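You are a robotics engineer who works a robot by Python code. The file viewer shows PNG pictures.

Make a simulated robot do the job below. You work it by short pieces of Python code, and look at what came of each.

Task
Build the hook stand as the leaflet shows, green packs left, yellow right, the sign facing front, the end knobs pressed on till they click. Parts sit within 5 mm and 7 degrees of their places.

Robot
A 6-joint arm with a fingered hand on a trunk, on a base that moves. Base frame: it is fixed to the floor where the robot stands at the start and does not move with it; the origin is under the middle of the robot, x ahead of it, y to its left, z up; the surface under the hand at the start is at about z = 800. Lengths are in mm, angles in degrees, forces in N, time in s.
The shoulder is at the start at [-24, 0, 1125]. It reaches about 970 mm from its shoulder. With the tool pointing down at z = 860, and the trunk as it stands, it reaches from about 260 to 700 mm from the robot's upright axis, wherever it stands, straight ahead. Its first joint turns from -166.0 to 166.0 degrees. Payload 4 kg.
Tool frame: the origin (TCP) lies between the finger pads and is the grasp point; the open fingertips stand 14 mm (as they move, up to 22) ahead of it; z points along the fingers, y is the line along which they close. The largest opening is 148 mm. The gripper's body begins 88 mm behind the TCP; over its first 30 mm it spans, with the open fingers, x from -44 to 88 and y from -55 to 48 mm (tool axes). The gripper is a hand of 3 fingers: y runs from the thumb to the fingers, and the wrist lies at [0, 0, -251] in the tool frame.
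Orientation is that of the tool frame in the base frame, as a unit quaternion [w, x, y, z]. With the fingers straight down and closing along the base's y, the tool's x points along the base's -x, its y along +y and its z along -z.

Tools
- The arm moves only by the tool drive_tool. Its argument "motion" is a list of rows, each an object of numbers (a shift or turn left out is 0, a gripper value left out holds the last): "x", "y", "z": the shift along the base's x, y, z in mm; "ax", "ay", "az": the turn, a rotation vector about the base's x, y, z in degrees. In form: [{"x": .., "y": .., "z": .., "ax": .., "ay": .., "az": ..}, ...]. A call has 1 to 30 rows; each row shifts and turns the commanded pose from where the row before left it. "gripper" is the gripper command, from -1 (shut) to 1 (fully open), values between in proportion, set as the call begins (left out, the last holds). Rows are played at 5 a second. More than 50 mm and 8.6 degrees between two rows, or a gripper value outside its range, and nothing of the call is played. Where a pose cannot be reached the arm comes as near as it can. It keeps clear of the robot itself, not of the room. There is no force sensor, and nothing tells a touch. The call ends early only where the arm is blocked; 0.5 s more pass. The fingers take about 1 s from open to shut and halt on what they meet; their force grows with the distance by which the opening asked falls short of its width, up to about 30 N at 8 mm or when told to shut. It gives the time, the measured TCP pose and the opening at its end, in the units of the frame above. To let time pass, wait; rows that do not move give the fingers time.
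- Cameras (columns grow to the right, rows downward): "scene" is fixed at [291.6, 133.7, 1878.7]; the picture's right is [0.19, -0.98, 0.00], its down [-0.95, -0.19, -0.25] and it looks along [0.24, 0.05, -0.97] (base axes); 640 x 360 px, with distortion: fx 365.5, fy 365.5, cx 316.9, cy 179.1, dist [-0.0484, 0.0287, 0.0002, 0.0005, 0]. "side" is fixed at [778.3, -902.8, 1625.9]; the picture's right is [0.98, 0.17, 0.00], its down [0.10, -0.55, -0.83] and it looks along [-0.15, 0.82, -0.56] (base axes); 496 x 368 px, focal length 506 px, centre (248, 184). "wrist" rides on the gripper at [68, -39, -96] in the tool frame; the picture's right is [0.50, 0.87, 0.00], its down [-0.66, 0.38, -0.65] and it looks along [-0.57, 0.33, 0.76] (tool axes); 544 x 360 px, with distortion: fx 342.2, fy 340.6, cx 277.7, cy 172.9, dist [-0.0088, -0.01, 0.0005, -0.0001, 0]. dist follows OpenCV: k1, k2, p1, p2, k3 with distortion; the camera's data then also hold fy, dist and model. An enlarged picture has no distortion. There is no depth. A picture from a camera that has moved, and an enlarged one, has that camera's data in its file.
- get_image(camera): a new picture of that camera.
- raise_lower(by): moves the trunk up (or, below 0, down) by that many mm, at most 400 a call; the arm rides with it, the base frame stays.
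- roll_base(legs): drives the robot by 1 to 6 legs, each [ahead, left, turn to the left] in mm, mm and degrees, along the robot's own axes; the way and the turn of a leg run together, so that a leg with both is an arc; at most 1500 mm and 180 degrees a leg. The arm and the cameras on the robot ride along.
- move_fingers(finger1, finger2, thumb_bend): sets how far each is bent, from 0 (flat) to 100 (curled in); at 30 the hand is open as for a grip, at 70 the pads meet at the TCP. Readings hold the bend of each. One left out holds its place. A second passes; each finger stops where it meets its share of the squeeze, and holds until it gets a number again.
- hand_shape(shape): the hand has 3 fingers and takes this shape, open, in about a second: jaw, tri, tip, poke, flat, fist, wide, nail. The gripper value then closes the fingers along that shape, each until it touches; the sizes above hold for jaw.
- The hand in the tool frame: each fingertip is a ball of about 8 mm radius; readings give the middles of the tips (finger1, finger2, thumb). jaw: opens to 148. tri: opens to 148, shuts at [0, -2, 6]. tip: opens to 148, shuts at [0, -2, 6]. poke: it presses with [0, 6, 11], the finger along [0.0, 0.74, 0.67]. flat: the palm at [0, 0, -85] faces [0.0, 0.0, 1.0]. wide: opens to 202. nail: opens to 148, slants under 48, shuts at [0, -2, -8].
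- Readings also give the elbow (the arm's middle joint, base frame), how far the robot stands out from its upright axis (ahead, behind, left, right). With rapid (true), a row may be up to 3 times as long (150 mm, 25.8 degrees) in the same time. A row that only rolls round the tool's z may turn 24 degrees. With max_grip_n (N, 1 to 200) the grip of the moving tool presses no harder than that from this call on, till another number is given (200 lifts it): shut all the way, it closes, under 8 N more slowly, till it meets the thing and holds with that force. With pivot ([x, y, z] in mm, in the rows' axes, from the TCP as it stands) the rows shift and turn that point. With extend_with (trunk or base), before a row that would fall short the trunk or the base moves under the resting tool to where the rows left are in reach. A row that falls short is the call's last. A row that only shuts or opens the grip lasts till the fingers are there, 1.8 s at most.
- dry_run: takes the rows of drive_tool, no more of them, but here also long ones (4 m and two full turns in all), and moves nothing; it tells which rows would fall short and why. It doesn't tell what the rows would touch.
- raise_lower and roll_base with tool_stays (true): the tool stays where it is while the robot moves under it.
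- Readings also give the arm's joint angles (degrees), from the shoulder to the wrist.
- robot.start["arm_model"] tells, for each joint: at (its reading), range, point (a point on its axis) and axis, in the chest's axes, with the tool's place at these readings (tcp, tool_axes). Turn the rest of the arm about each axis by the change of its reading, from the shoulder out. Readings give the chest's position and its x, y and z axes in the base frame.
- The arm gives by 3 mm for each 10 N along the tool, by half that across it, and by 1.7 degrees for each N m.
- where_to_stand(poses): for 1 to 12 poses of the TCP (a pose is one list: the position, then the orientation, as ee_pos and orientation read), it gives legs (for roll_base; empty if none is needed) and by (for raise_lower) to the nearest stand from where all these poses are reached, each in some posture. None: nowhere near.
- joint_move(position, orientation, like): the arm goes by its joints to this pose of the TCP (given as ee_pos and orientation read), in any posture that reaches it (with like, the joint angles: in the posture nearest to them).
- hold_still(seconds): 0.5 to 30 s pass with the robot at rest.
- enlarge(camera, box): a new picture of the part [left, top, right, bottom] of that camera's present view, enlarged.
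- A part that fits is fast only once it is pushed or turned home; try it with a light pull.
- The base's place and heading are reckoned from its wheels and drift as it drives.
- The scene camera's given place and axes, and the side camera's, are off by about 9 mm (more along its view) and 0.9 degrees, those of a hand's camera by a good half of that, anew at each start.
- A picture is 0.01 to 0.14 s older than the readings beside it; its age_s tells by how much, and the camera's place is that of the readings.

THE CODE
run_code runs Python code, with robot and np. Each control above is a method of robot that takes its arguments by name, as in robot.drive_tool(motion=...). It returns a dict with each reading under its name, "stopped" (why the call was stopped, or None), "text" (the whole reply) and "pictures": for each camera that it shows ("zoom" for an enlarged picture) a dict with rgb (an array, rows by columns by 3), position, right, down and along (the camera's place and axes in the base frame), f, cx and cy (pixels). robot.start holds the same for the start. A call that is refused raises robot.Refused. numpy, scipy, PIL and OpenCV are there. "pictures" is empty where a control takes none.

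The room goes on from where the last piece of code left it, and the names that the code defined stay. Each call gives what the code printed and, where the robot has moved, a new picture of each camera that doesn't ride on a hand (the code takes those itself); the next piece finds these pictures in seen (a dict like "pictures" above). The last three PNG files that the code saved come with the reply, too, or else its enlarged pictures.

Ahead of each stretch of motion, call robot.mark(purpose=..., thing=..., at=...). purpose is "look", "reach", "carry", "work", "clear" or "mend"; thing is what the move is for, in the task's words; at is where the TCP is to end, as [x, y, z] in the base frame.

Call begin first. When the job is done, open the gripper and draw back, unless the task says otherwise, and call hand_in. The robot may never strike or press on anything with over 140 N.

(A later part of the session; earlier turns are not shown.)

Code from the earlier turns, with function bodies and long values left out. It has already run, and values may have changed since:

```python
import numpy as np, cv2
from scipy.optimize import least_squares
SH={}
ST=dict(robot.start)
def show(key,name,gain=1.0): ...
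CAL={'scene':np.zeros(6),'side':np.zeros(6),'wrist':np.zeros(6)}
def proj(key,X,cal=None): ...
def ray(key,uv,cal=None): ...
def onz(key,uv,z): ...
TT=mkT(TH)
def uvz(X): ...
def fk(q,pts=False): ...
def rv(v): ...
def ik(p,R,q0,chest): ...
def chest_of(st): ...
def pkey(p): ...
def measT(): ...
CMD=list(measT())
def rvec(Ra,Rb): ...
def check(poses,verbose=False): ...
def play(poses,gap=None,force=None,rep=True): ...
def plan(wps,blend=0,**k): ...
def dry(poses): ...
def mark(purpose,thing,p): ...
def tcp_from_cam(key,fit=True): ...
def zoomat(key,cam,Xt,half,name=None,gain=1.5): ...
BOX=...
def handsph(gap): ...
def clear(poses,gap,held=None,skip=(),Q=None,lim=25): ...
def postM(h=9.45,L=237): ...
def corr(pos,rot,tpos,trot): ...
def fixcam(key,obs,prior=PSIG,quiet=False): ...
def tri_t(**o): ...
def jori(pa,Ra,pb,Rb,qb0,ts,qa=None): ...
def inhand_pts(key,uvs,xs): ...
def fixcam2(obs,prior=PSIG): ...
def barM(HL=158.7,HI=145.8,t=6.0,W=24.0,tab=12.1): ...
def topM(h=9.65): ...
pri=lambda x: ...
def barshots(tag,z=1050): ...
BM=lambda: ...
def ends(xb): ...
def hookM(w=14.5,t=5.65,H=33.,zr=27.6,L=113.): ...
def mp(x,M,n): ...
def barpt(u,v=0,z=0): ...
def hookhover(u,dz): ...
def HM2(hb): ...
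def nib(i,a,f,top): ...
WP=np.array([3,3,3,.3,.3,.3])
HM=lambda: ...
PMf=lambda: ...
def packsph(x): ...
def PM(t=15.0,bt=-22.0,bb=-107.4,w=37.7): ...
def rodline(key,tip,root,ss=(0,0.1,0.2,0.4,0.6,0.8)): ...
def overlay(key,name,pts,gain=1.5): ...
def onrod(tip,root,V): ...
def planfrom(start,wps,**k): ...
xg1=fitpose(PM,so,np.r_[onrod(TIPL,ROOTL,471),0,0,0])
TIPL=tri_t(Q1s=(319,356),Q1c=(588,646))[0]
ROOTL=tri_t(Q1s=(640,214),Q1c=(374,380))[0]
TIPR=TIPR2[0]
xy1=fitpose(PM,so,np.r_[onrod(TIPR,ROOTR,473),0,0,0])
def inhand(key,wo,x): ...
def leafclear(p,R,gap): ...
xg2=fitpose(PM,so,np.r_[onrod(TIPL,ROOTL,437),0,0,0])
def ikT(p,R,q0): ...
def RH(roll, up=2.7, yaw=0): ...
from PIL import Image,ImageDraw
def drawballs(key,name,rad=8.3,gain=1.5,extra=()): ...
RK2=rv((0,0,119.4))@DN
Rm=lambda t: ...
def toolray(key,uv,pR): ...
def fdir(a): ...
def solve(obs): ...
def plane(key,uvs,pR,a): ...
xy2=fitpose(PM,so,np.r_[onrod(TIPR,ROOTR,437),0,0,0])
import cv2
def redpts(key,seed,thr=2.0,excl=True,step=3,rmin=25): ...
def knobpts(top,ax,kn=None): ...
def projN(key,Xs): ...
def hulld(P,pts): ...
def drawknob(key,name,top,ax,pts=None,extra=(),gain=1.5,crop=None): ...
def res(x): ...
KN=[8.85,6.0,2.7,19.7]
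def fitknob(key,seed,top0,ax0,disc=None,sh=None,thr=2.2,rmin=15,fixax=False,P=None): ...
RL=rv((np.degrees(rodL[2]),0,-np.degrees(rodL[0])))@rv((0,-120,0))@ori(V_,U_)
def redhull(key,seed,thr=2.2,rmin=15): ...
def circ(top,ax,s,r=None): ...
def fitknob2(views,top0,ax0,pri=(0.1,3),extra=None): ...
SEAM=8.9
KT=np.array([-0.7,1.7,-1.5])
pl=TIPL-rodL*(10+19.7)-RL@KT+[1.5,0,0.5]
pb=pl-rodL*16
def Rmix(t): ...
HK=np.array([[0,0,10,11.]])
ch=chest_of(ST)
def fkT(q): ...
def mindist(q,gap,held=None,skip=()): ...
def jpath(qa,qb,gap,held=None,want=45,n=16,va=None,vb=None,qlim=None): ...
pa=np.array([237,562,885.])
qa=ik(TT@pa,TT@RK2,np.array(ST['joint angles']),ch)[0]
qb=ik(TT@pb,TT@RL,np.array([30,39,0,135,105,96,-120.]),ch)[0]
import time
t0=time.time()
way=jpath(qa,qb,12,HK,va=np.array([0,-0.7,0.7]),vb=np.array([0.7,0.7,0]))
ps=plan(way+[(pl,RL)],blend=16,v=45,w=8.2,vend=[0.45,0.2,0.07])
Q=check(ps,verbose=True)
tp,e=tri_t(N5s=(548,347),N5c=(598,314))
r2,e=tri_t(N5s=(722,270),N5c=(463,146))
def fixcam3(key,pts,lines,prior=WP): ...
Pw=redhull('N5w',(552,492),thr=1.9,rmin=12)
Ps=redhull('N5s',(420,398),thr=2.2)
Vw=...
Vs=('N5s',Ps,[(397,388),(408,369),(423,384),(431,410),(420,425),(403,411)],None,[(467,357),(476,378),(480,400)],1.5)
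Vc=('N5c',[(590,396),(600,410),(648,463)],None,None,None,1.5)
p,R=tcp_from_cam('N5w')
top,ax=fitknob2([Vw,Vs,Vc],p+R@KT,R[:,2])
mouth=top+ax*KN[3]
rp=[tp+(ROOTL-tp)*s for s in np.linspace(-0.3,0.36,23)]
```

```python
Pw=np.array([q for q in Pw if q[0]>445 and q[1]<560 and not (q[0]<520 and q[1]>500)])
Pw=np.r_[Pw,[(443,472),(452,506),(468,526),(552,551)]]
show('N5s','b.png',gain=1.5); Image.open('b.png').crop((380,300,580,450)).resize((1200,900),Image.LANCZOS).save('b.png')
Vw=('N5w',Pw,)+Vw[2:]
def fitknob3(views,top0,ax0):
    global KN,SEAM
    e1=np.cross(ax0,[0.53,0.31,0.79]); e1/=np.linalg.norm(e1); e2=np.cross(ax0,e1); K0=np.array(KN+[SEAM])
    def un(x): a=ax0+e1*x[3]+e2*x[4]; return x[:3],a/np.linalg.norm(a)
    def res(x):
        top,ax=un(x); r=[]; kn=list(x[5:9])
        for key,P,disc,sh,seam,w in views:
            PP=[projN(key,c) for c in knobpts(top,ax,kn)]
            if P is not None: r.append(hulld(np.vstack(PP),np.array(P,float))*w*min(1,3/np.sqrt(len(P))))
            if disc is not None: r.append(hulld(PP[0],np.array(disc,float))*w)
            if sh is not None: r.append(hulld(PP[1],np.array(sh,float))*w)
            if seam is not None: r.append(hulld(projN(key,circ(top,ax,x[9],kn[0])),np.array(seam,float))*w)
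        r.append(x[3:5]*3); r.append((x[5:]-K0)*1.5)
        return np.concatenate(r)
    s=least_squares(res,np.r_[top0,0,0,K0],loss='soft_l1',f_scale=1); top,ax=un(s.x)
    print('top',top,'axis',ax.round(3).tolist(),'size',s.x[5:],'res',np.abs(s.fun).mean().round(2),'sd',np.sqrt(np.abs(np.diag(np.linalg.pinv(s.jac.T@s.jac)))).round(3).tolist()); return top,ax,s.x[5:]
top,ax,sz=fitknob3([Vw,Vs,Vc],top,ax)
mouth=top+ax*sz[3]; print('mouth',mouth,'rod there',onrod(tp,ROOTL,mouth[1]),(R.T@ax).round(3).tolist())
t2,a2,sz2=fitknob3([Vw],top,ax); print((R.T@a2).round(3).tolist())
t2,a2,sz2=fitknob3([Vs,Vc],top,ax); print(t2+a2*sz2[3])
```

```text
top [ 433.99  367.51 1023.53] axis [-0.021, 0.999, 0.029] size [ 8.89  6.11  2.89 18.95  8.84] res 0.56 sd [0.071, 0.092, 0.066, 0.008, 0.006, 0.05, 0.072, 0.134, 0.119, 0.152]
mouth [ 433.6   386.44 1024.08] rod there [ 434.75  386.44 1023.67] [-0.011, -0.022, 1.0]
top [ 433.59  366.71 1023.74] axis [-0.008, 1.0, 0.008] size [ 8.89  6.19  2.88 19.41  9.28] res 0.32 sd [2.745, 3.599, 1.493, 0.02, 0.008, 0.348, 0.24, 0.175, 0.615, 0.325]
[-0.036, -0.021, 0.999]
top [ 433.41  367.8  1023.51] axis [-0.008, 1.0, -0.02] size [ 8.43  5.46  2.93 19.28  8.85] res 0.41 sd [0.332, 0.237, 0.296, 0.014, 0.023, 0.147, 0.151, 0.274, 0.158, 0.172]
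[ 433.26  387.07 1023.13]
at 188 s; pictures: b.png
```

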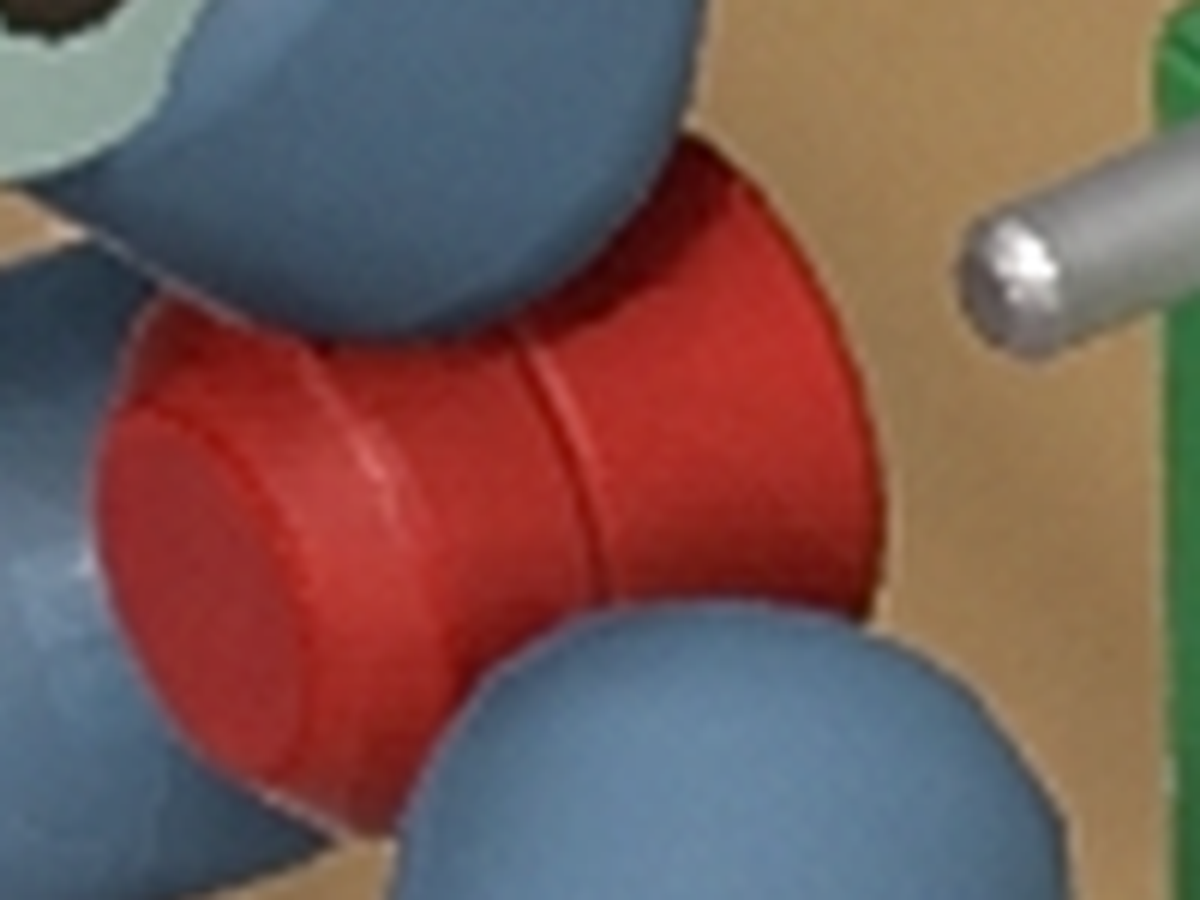

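```python
KN=[8.7,5.95,2.85,18.9]; SEAM=8.8
TIPL=tp; rodL=(ROOTL-TIPL)/np.linalg.norm(ROOTL-TIPL)
mouth=np.array([433.5,386.6,1023.7]); dR=rv((0.7,0,-0.2)); RL2=dR@CMD[1]
p=measT()[0]; OFFK=CMD[0]-p+dR@(p-mouth)
def kpose(depth,dx=0,dz=0): return (TIPL+rodL*depth+OFFK+[dx,0,dz],RL2)
mark('work','first end knob',kpose(10)[0])
play([kpose(-7),kpose(-4),kpose(-2.5),kpose(-2.0)])
zoomat('N6w','wrist',TIPL+[0,-6,0],100,'a.png')
zoomat('N6s','side',TIPL+[0,-6,0],42,'b.png')
zoomat('N6c','scene',TIPL+[0,-6,0],45,'c.png',gain=2)
```

```text
t 188.5 stopped None TCP [ 435.47  375.34 1022.7 ] err [-0.48 -0.29 -0.94] rot err [-0.13  0.38  0.17] gap 9.6 tips [[15.0, 6.5, 7.6], [-9.3, 9.1, 6.7], [-0.2, -13.1, 6.3]] q [30.6, 40.1, 0.0, 134.4, 102.6, 97.3, -119.8]
at 189 s; pictures: scene, side, a.png, b.png, c.png
```

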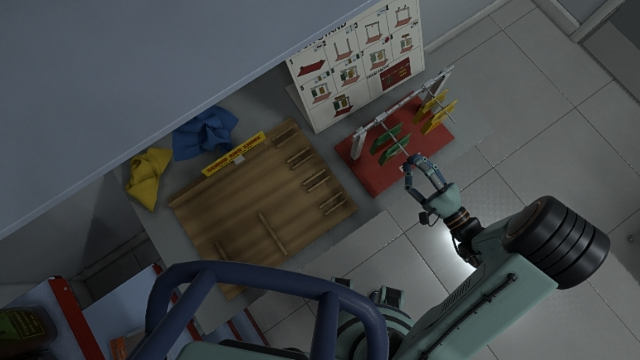

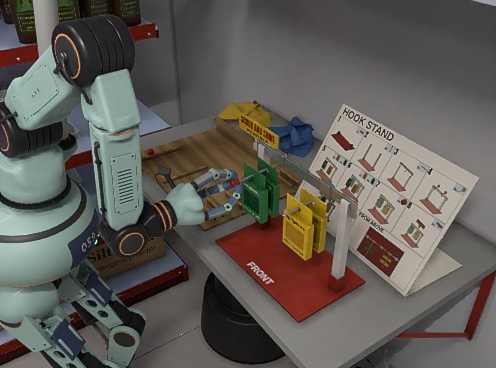

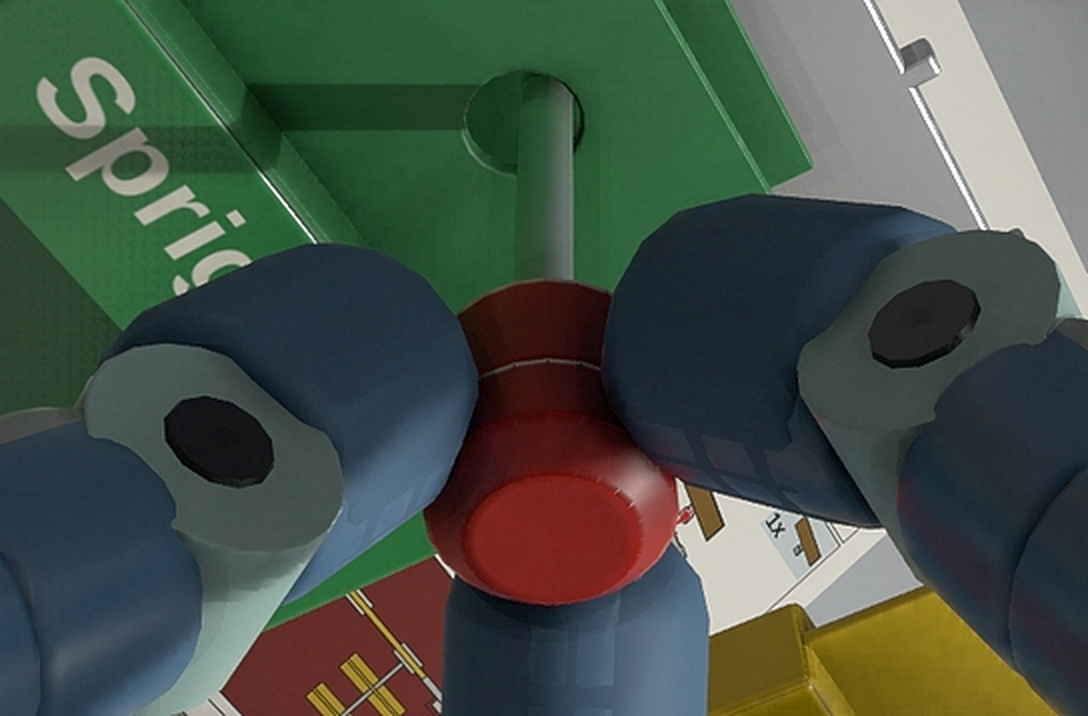

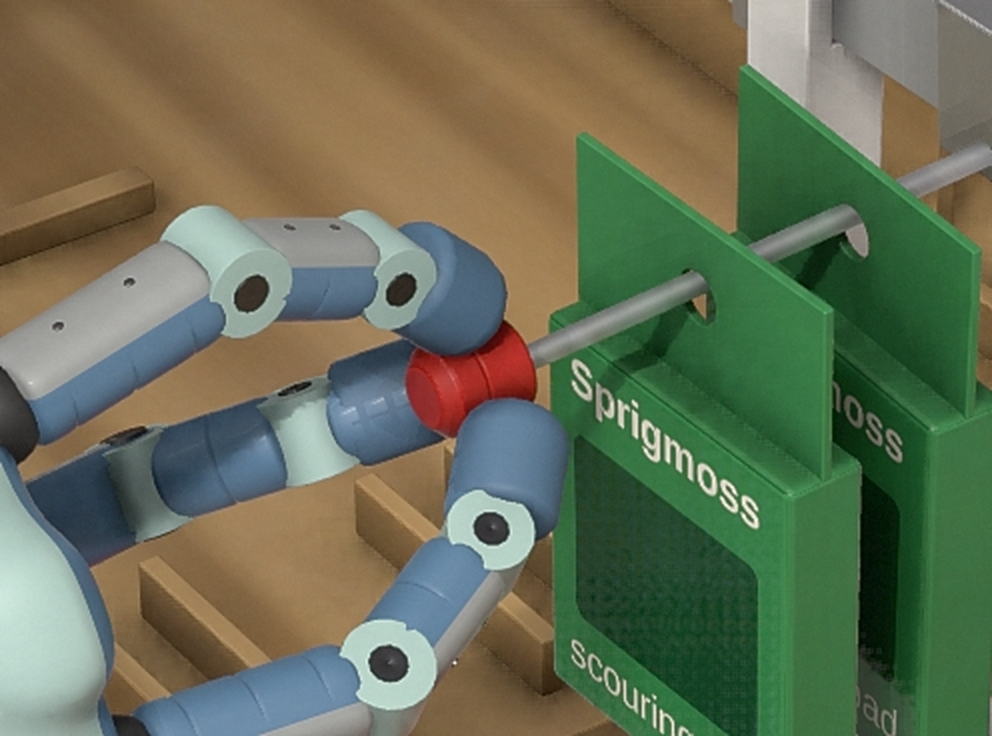

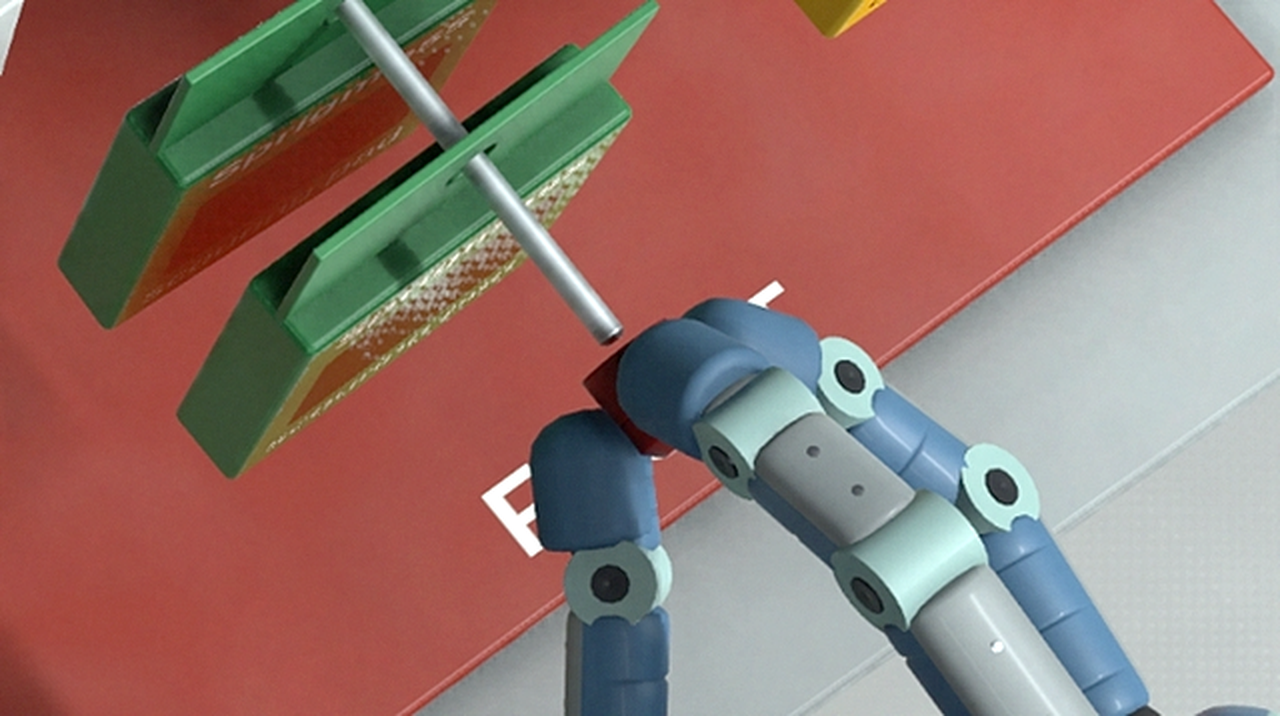

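```python
zoomat('B0c','scene',(505,470,950),85,None); zoomat('B0s','side',(510,450,930),90,None)
play([kpose(0),kpose(2),kpose(4),kpose(6)])
zoomat('N7w','wrist',TIPL+[0,2,0],100,'a.png')
zoomat('N7s','side',TIPL+[0,-6,0],42,'b.png')
zoomat('N7c','scene',TIPL+[0,-6,0],45,'c.png',gain=2)
```

```text
t 189.6 stopped None TCP [ 435.84  384.53 1023.6 ] err [-0.05  0.91 -0.45] rot err [-0.15  0.23  0.01] gap 9.6 tips [[15.0, 6.5, 7.6], [-9.3, 9.1, 6.7], [-0.2, -13.1, 6.3]] q [29.2, 40.2, 0.0, 133.9, 104.0, 97.0, -119.5]
at 190 s; pictures: scene, side, a.png, b.png, c.png
```

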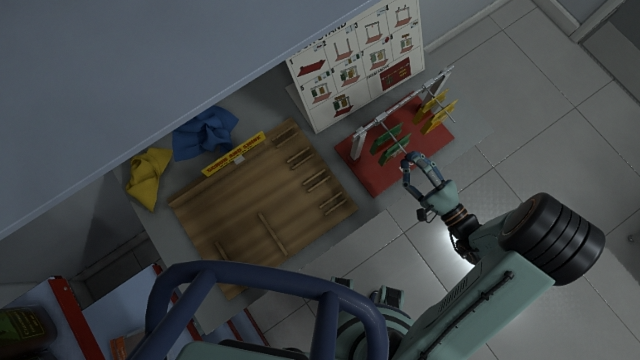

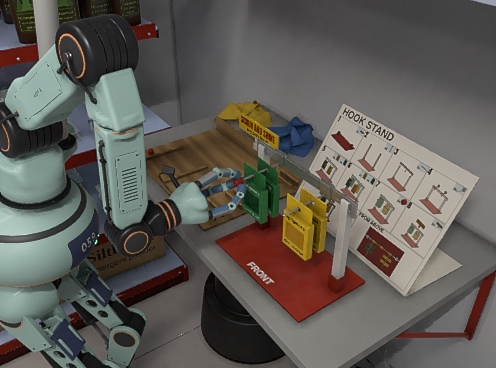

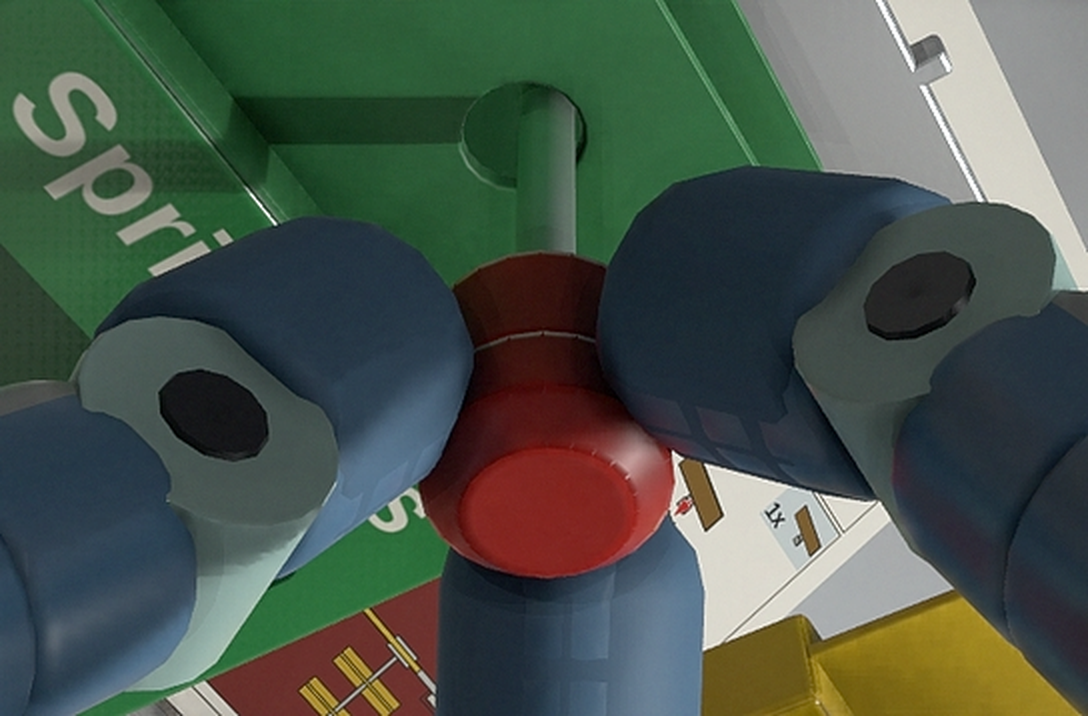

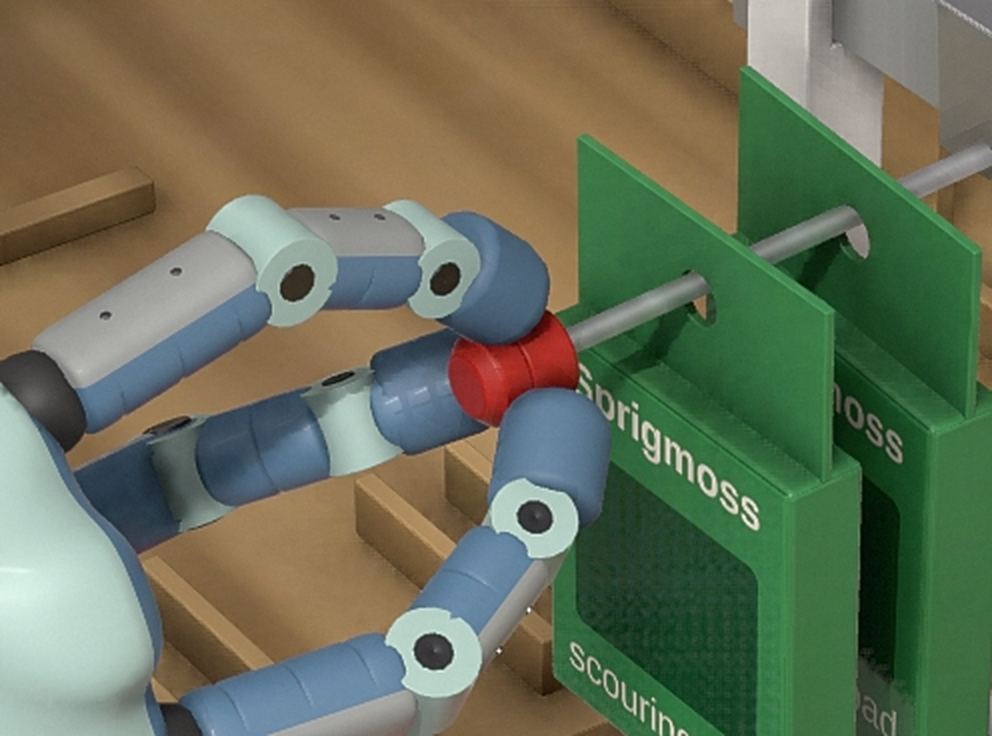

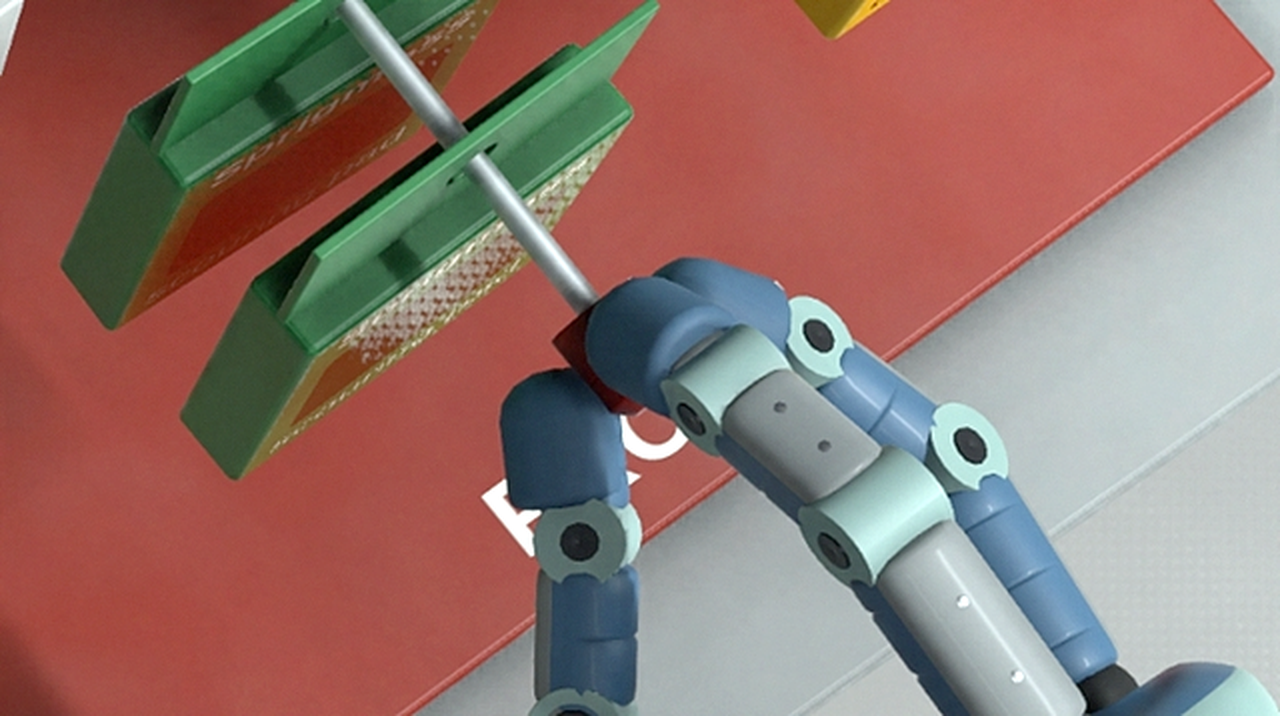

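```python
def gray(key):
    im=SH[key]['rgb'].astype(np.float32); s=SH[key]['s']; return cv2.resize(im,None,fx=s,fy=s,interpolation=cv2.INTER_CUBIC)
def track(k0,k1,uv,h=25,rng=70):
    A,B=gray(k0),gray(k1); u,v=int(uv[0]),int(uv[1]); T=A[max(v-h,0):v+h,max(u-h,0):u+h]; u0,v0=max(u-h-rng,0),max(v-h-rng,0)
    M=cv2.matchTemplate(B[v0:v+h+rng,u0:u+h+rng],T,cv2.TM_CCOEFF_NORMED); j,i=np.unravel_index(M.argmax(),M.shape)
    f=lambda a,b,c:0.5*(a-c)/(a-2*b+c) if a-2*b+c!=0 else 0
    di=f(*M[j,i-1:i+2]) if 0<i<M.shape[1]-1 else 0; dj=f(*M[j-1:j+2,i]) if 0<j<M.shape[0]-1 else 0
    return np.array([u0+i+di-max(u-h,0),v0+j+dj-max(v-h,0)]),M.max()
FE={'baseFR':(664,383,809.4),'sockR':(640,500,849),'postR':(643,505,1048),'postL':(373.5,503,1048),'clipL':(448,503,1056),'clipR':(598,504,1056),'G1':mp(xg1,PM(),'TR'),'G2':mp(xg2,PM(),'TR'),'Y1':mp(xy1,PM(),'TR'),'Y2':mp(xy2,PM(),'TR'),'tipR':TIPR}
def stand(name=None):
    zoomat('B1c','scene',(505,470,950),85,None); zoomat('B1s','side',(510,450,930),90,name)
    for n,X in FE.items():
        X=np.array(X,float); o={}; ok=True
        for k0,k1 in (('B0c','B1c'),('B0s','B1s')):
            uv=proj(k0,TT@X); H,W=gray(k0).shape[:2]
            if not(20<uv[0]<W-20 and 20<uv[1]<H-20): ok=False; break
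            d,m=track(k0,k1,uv,h=16,rng=40); o[k1]=tuple(uv+d); o['m'+k1]=m
        if ok: 
            Y,e=tri_t(B1c=o['B1c'],B1s=o['B1s']); print(n,(Y-X).round(1),round(min(o['mB1c'],o['mB1s']),2),end=' | ')
    print()
play([kpose(8),kpose(10),kpose(12),kpose(13)])
stand()
zoomat('N8w','wrist',TIPL+[0,9,0],100,'a.png')
zoomat('N8s','side',TIPL+[0,-6,0],42,'b.png')
zoomat('N8c','scene',TIPL+[0,-6,0],45,'c.png',gain=2)
```

```text
t 190.8 stopped None TCP [ 434.43  390.5  1024.7 ] err [-1.41 -0.11  0.29] rot err [-0.13  0.38  0.17] gap 9.6 tips [[15.0, 6.5, 7.6], [-9.3, 9.1, 6.7], [-0.2, -13.1, 6.3]] q [28.2, 39.8, 0.0, 133.8, 105.1, 96.8, -119.1]
sockR [ 0.1  2.6 -1. ] 0.91 | G1 [-0.9  2.4  2.4] 0.9 | G2 [0.3 3.2 0.9] 0.96 | Y1 [-0.6  2.5  1.6] 0.82 | Y2 [0.4 3.3 0.6] 0.98 | tipR [0.1 2.8 1.7] 0.87 |
at 191 s; pictures: scene, side, a.png, b.png, c.png
```

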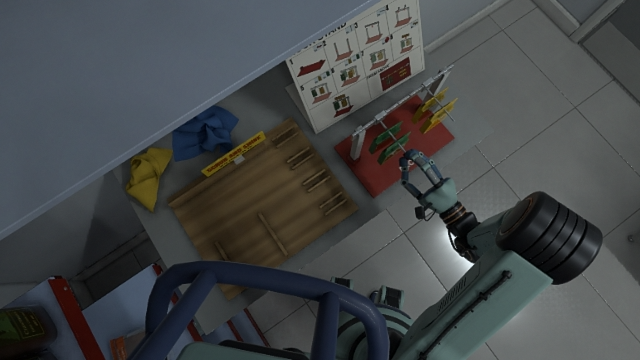

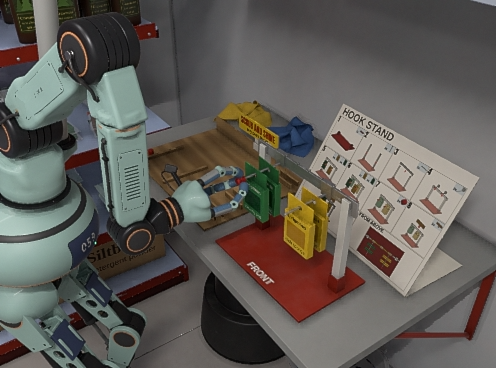

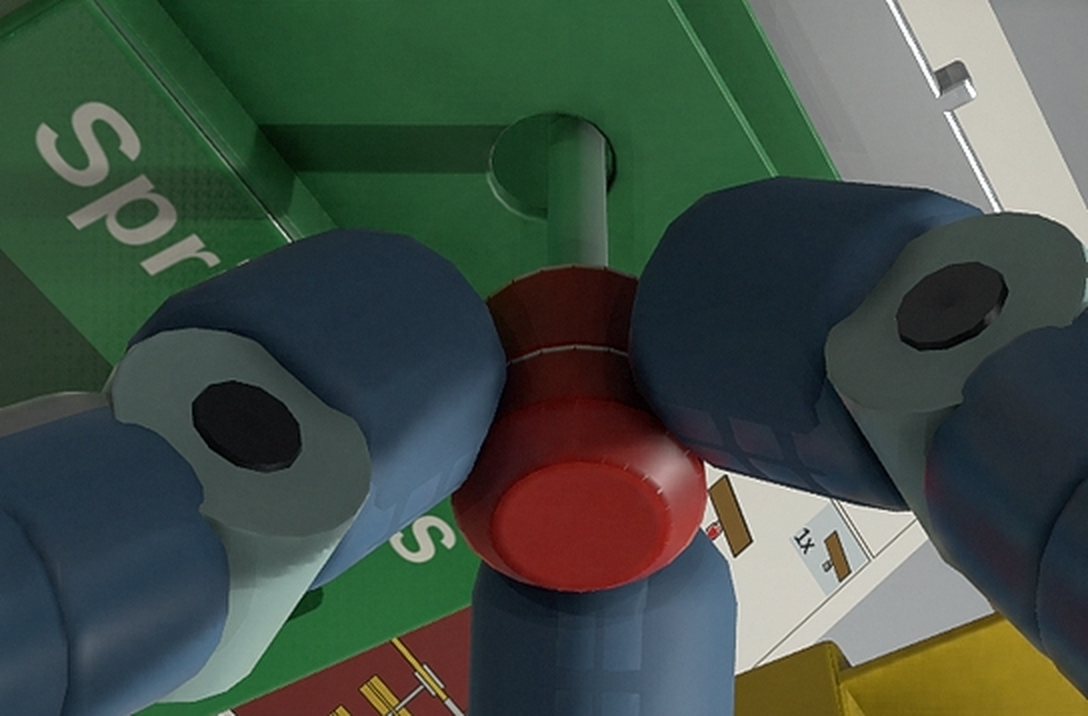

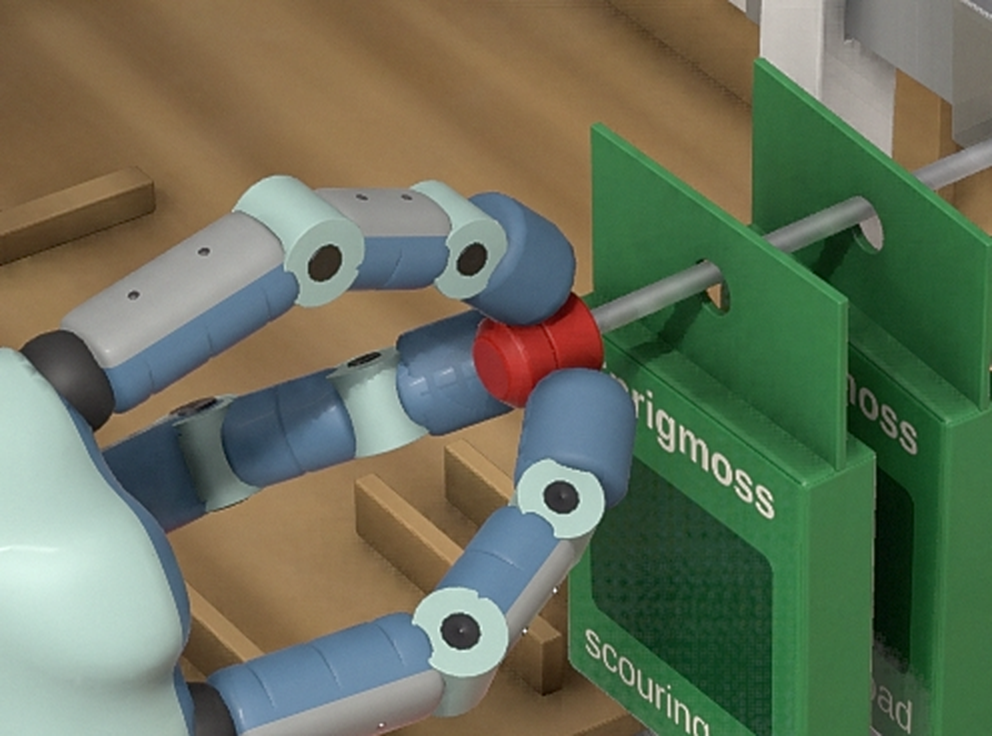

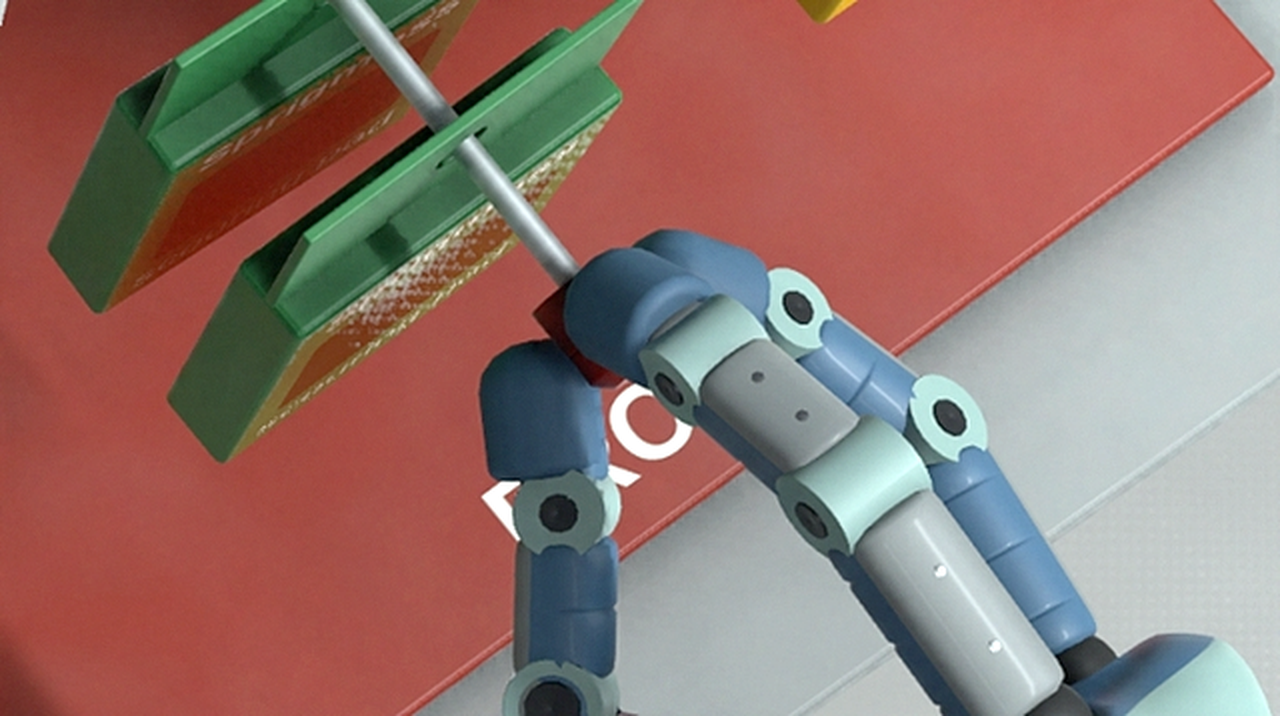

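```python
FE={'baseFR':uvz(onz('N1c',(955,502),809.4)),'baseBR':uvz(onz('N1c',(633,131),809.4)),'postR':(640,503,1048),'postL':(380,502,1048),'clipL':(448.5,503,1056.5),'clipR':(598.9,504.4,1056.4),'G1':mp(xg1,PM(),'TR'),'G2':mp(xg2,PM(),'TR'),'Y1':mp(xy1,PM(),'TR'),'Y2':mp(xy2,PM(),'TR'),'tipR':TIPR}
def stand(name=None,name2=None):
    zoomat('B1s','side',(510,450,1000),80,name); zoomat('B1c','scene',(505,460,1030),80,name2,gain=2); out={}
    for n,X in FE.items():
        X=np.array(X,float); o={}
        uv=proj('N1c',TT@X); d,m=track('N1c','B1c',uv,h=16,rng=45)
        if n.startswith('base'): print(n,'px',d.round(1),round(m,2),end=' | '); continue
        uv2=proj('N1s',TT@X); d2,m2=track('N1s','B1s',uv2,h=16,rng=45)
        Y,e=tri_t(B1c=tuple(uv+d),B1s=tuple(uv2+d2)); out[n]=Y-X; print(n,(Y-X).round(1),round(min(m,m2),2),end=' | ')
    print(); return out
stand()
play([kpose(15,0,0.9),kpose(17,0,1.7)])
stand()
zoomat('N9w','wrist',TIPL+[0,13,0],100,'a.png')
zoomat('N9s','side',TIPL+[0,-6,0],42,'b.png')
zoomat('N9c','scene',TIPL+[0,-6,0],45,'c.png',gain=2)
```

```text
baseFR px [-0. -0.] 1.0 | baseBR px [-21.   2.] 0.75 | postR [-2.2  3.4 -2.2] 0.63 | postL [0.  3.6 0.1] 0.98 | clipL [0.2 3.6 0.1] 0.93 | clipR [0.  3.4 0.2] 0.93 | G1 [-0.7  2.4  2.3] 0.83 | G2 [0.4 3.1 1. ] 0.97 | Y1 [-0.6  2.5  1.6] 0.84 | Y2 [-0.   3.1  0.9] 0.97 | tipR [0.  2.9 1.7] 0.9 | 
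t 191.4 stopped None TCP [ 436.23  391.66 1027.9 ] err [ 0.41 -2.94  1.58] rot err [-0.13  0.38  0.17] gap 9.5 tips [[15.0, 6.5, 7.6], [-9.3, 9.1, 6.7], [0.4, -12.0, 5.9]] q [27.8, 39.4, 0.0, 133.9, 105.5, 96.7, -118.6]
baseFR px [-0. -0.] 1.0 | baseBR px [-21.9   1.1] 0.76 | postR [-2.   3.5 -2. ] 0.63 | postL [0.1 4.2 0.3] 0.97 | clipL [0.1 4.5 0.2] 0.75 | clipR [0.1 3.8 0.1] 0.92 | G1 [-0.3  3.3  2.6] 0.82 | G2 [0.4 4.  2.4] 0.96 | Y1 [-0.7  2.7  1.7] 0.84 | Y2 [0.1 3.5 0.9] 0.98 | tipR [-0.2  3.2  2.1] 0.91 |
at 191 s; pictures: scene, side, a.png, b.png, c.png
```

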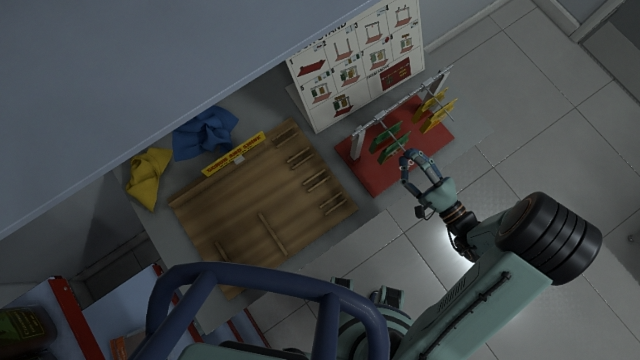

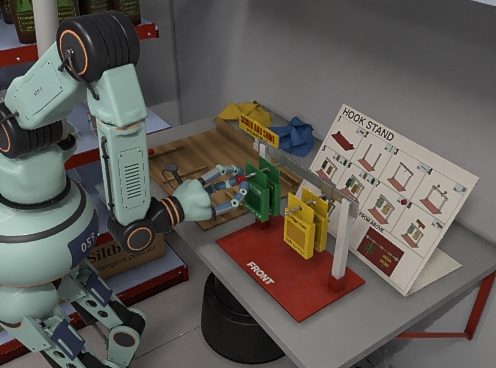

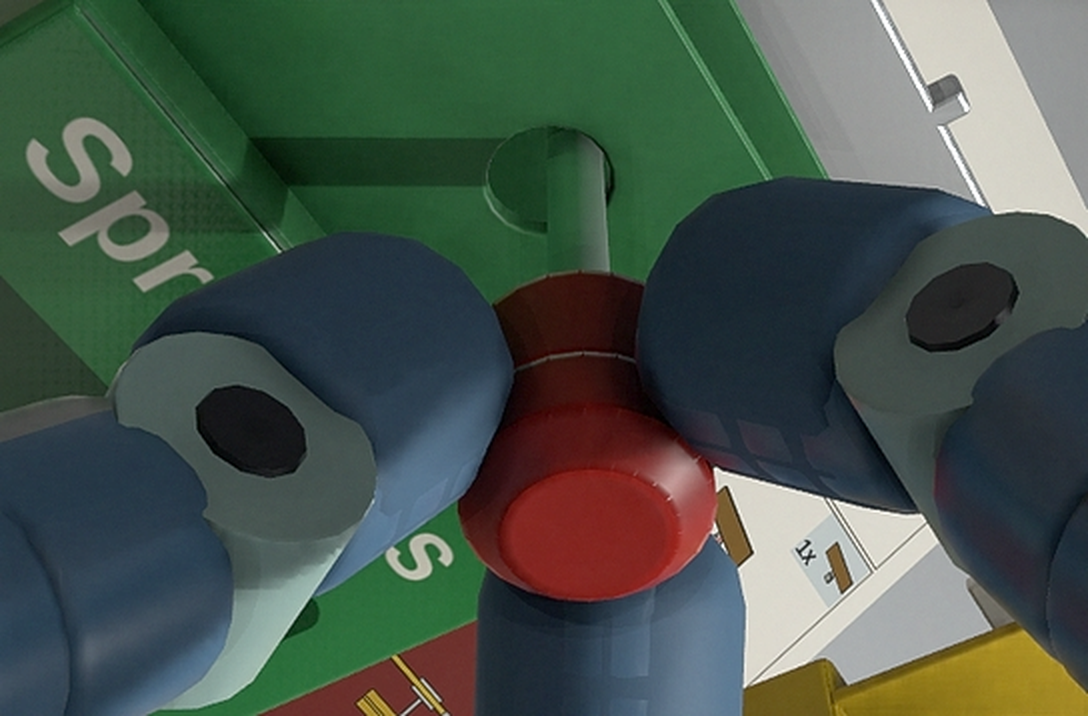

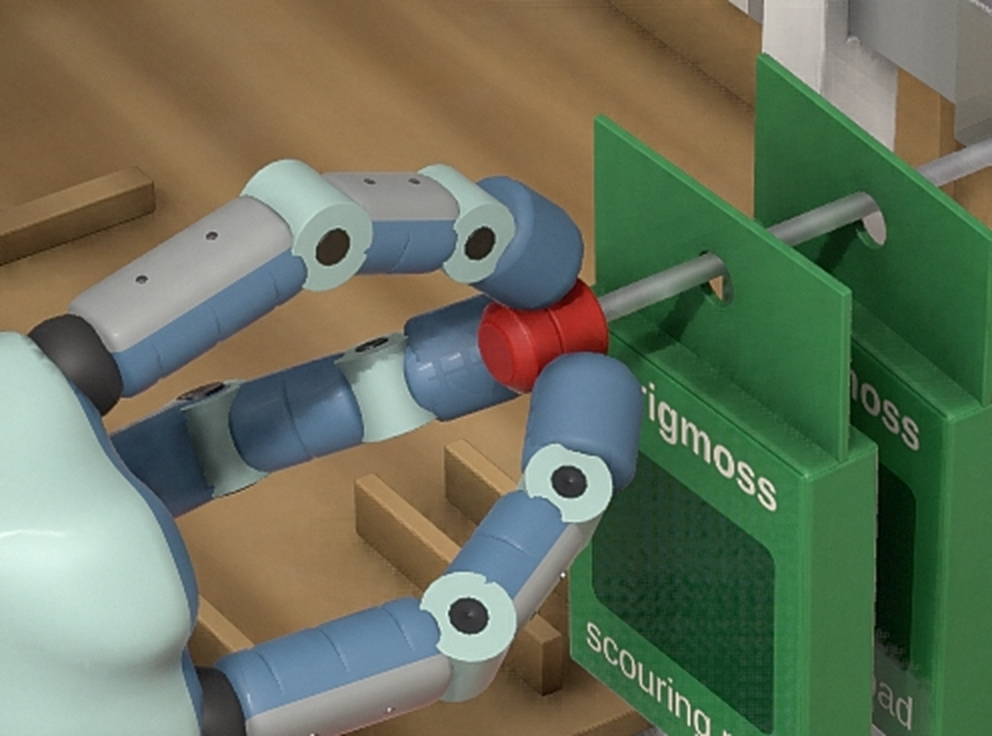

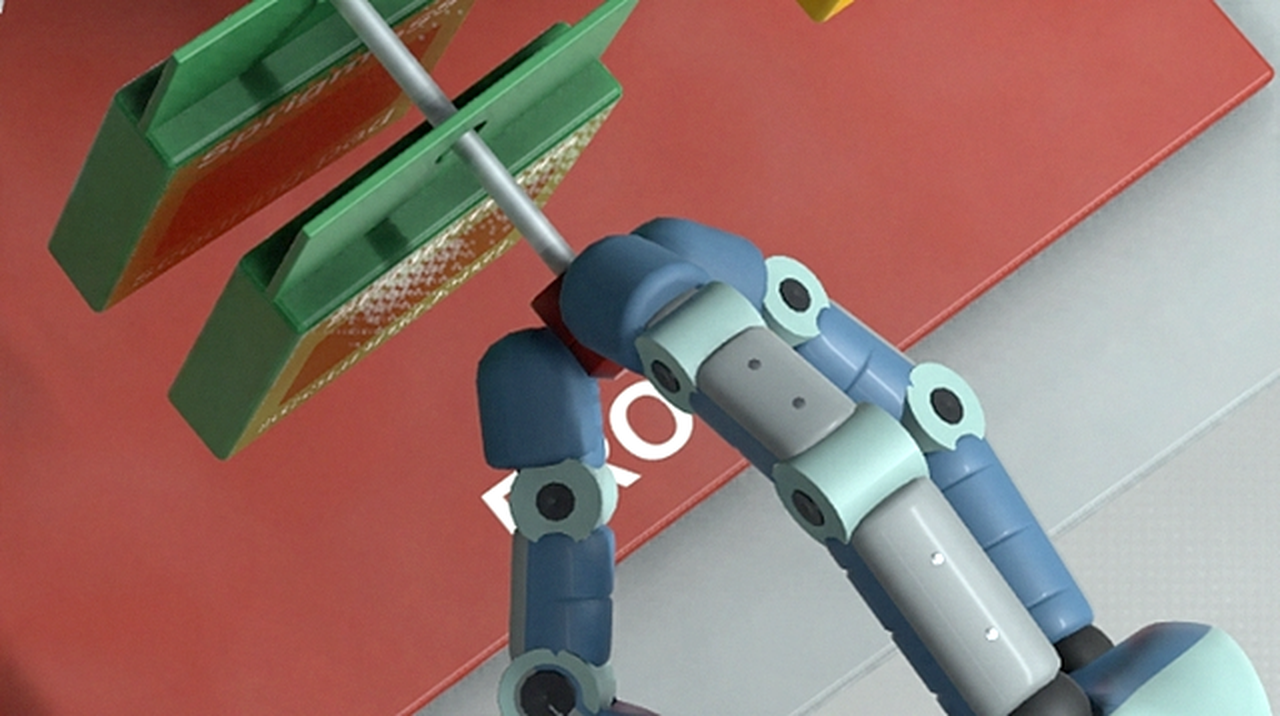

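```python
play([kpose(19,0,1.0),kpose(21,0,0.7),kpose(21,0,0.7)])
stand()
zoomat('NAw','wrist',TIPL+[0,13,0],100,'a.png')
zoomat('NAs','side',TIPL+[0,-6,0],42,'b.png')
zoomat('NAc','scene',TIPL+[0,-6,0],45,'c.png',gain=2)
for k in ('N7c','N8c','N9c','NAc'):
    d,m=track('N7c',k,(558,341),h=14,rng=70); d2,m2=track('N7c',k,(470,160),h=25,rng=70); print(k,d.round(1),round(m,2),d2.round(1),round(m2,2),'rel mm',((d-d2)@np.array([-0.62,-0.78])/5.85).round(2))
```

```text
t 192.0 stopped None TCP [ 436.64  394.27 1025.4 ] err [ 0.86 -4.33 -0.12] rot err [-0.07  0.52  0.19] gap 9.5 tips [[15.2, 7.5, 5.7], [-8.9, 9.3, 5.8], [-0.3, -11.2, 5.3]] q [27.4, 39.6, 0.0, 133.6, 105.9, 96.6, -118.5]
baseFR px [-0. -0.] 1.0 | baseBR px [-23.6   0.1] 0.78 | postR [-1.3  3.8 -1.1] 0.64 | postL [0.4 5.2 0.1] 0.96 | clipL [0.2 5.3 0.2] 0.78 | clipR [0.1 4.2 0.3] 0.91 | G1 [-0.1  4.4  2.3] 0.78 | G2 [1.  5.  1.9] 0.95 | Y1 [-0.7  3.1  1.9] 0.8 | Y2 [0.  3.7 1.5] 0.98 | tipR [-0.2  3.7  2.4] 0.89 | 
N7c [0. 0.] 1.0 [0. 0.] 1.0 rel mm -0.0
N8c [-19.4 -27.8] 0.99 [ -9.9 -16.6] 0.99 rel mm 2.5
N9c [-21.7 -37.4] 0.99 [-10.3 -22.7] 0.98 rel mm 3.16
NAc [-22.8 -41.8] 0.99 [-12.1 -26.9] 0.99 rel mm 3.11
at 192 s; pictures: scene, side, a.png, b.png, c.png
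```

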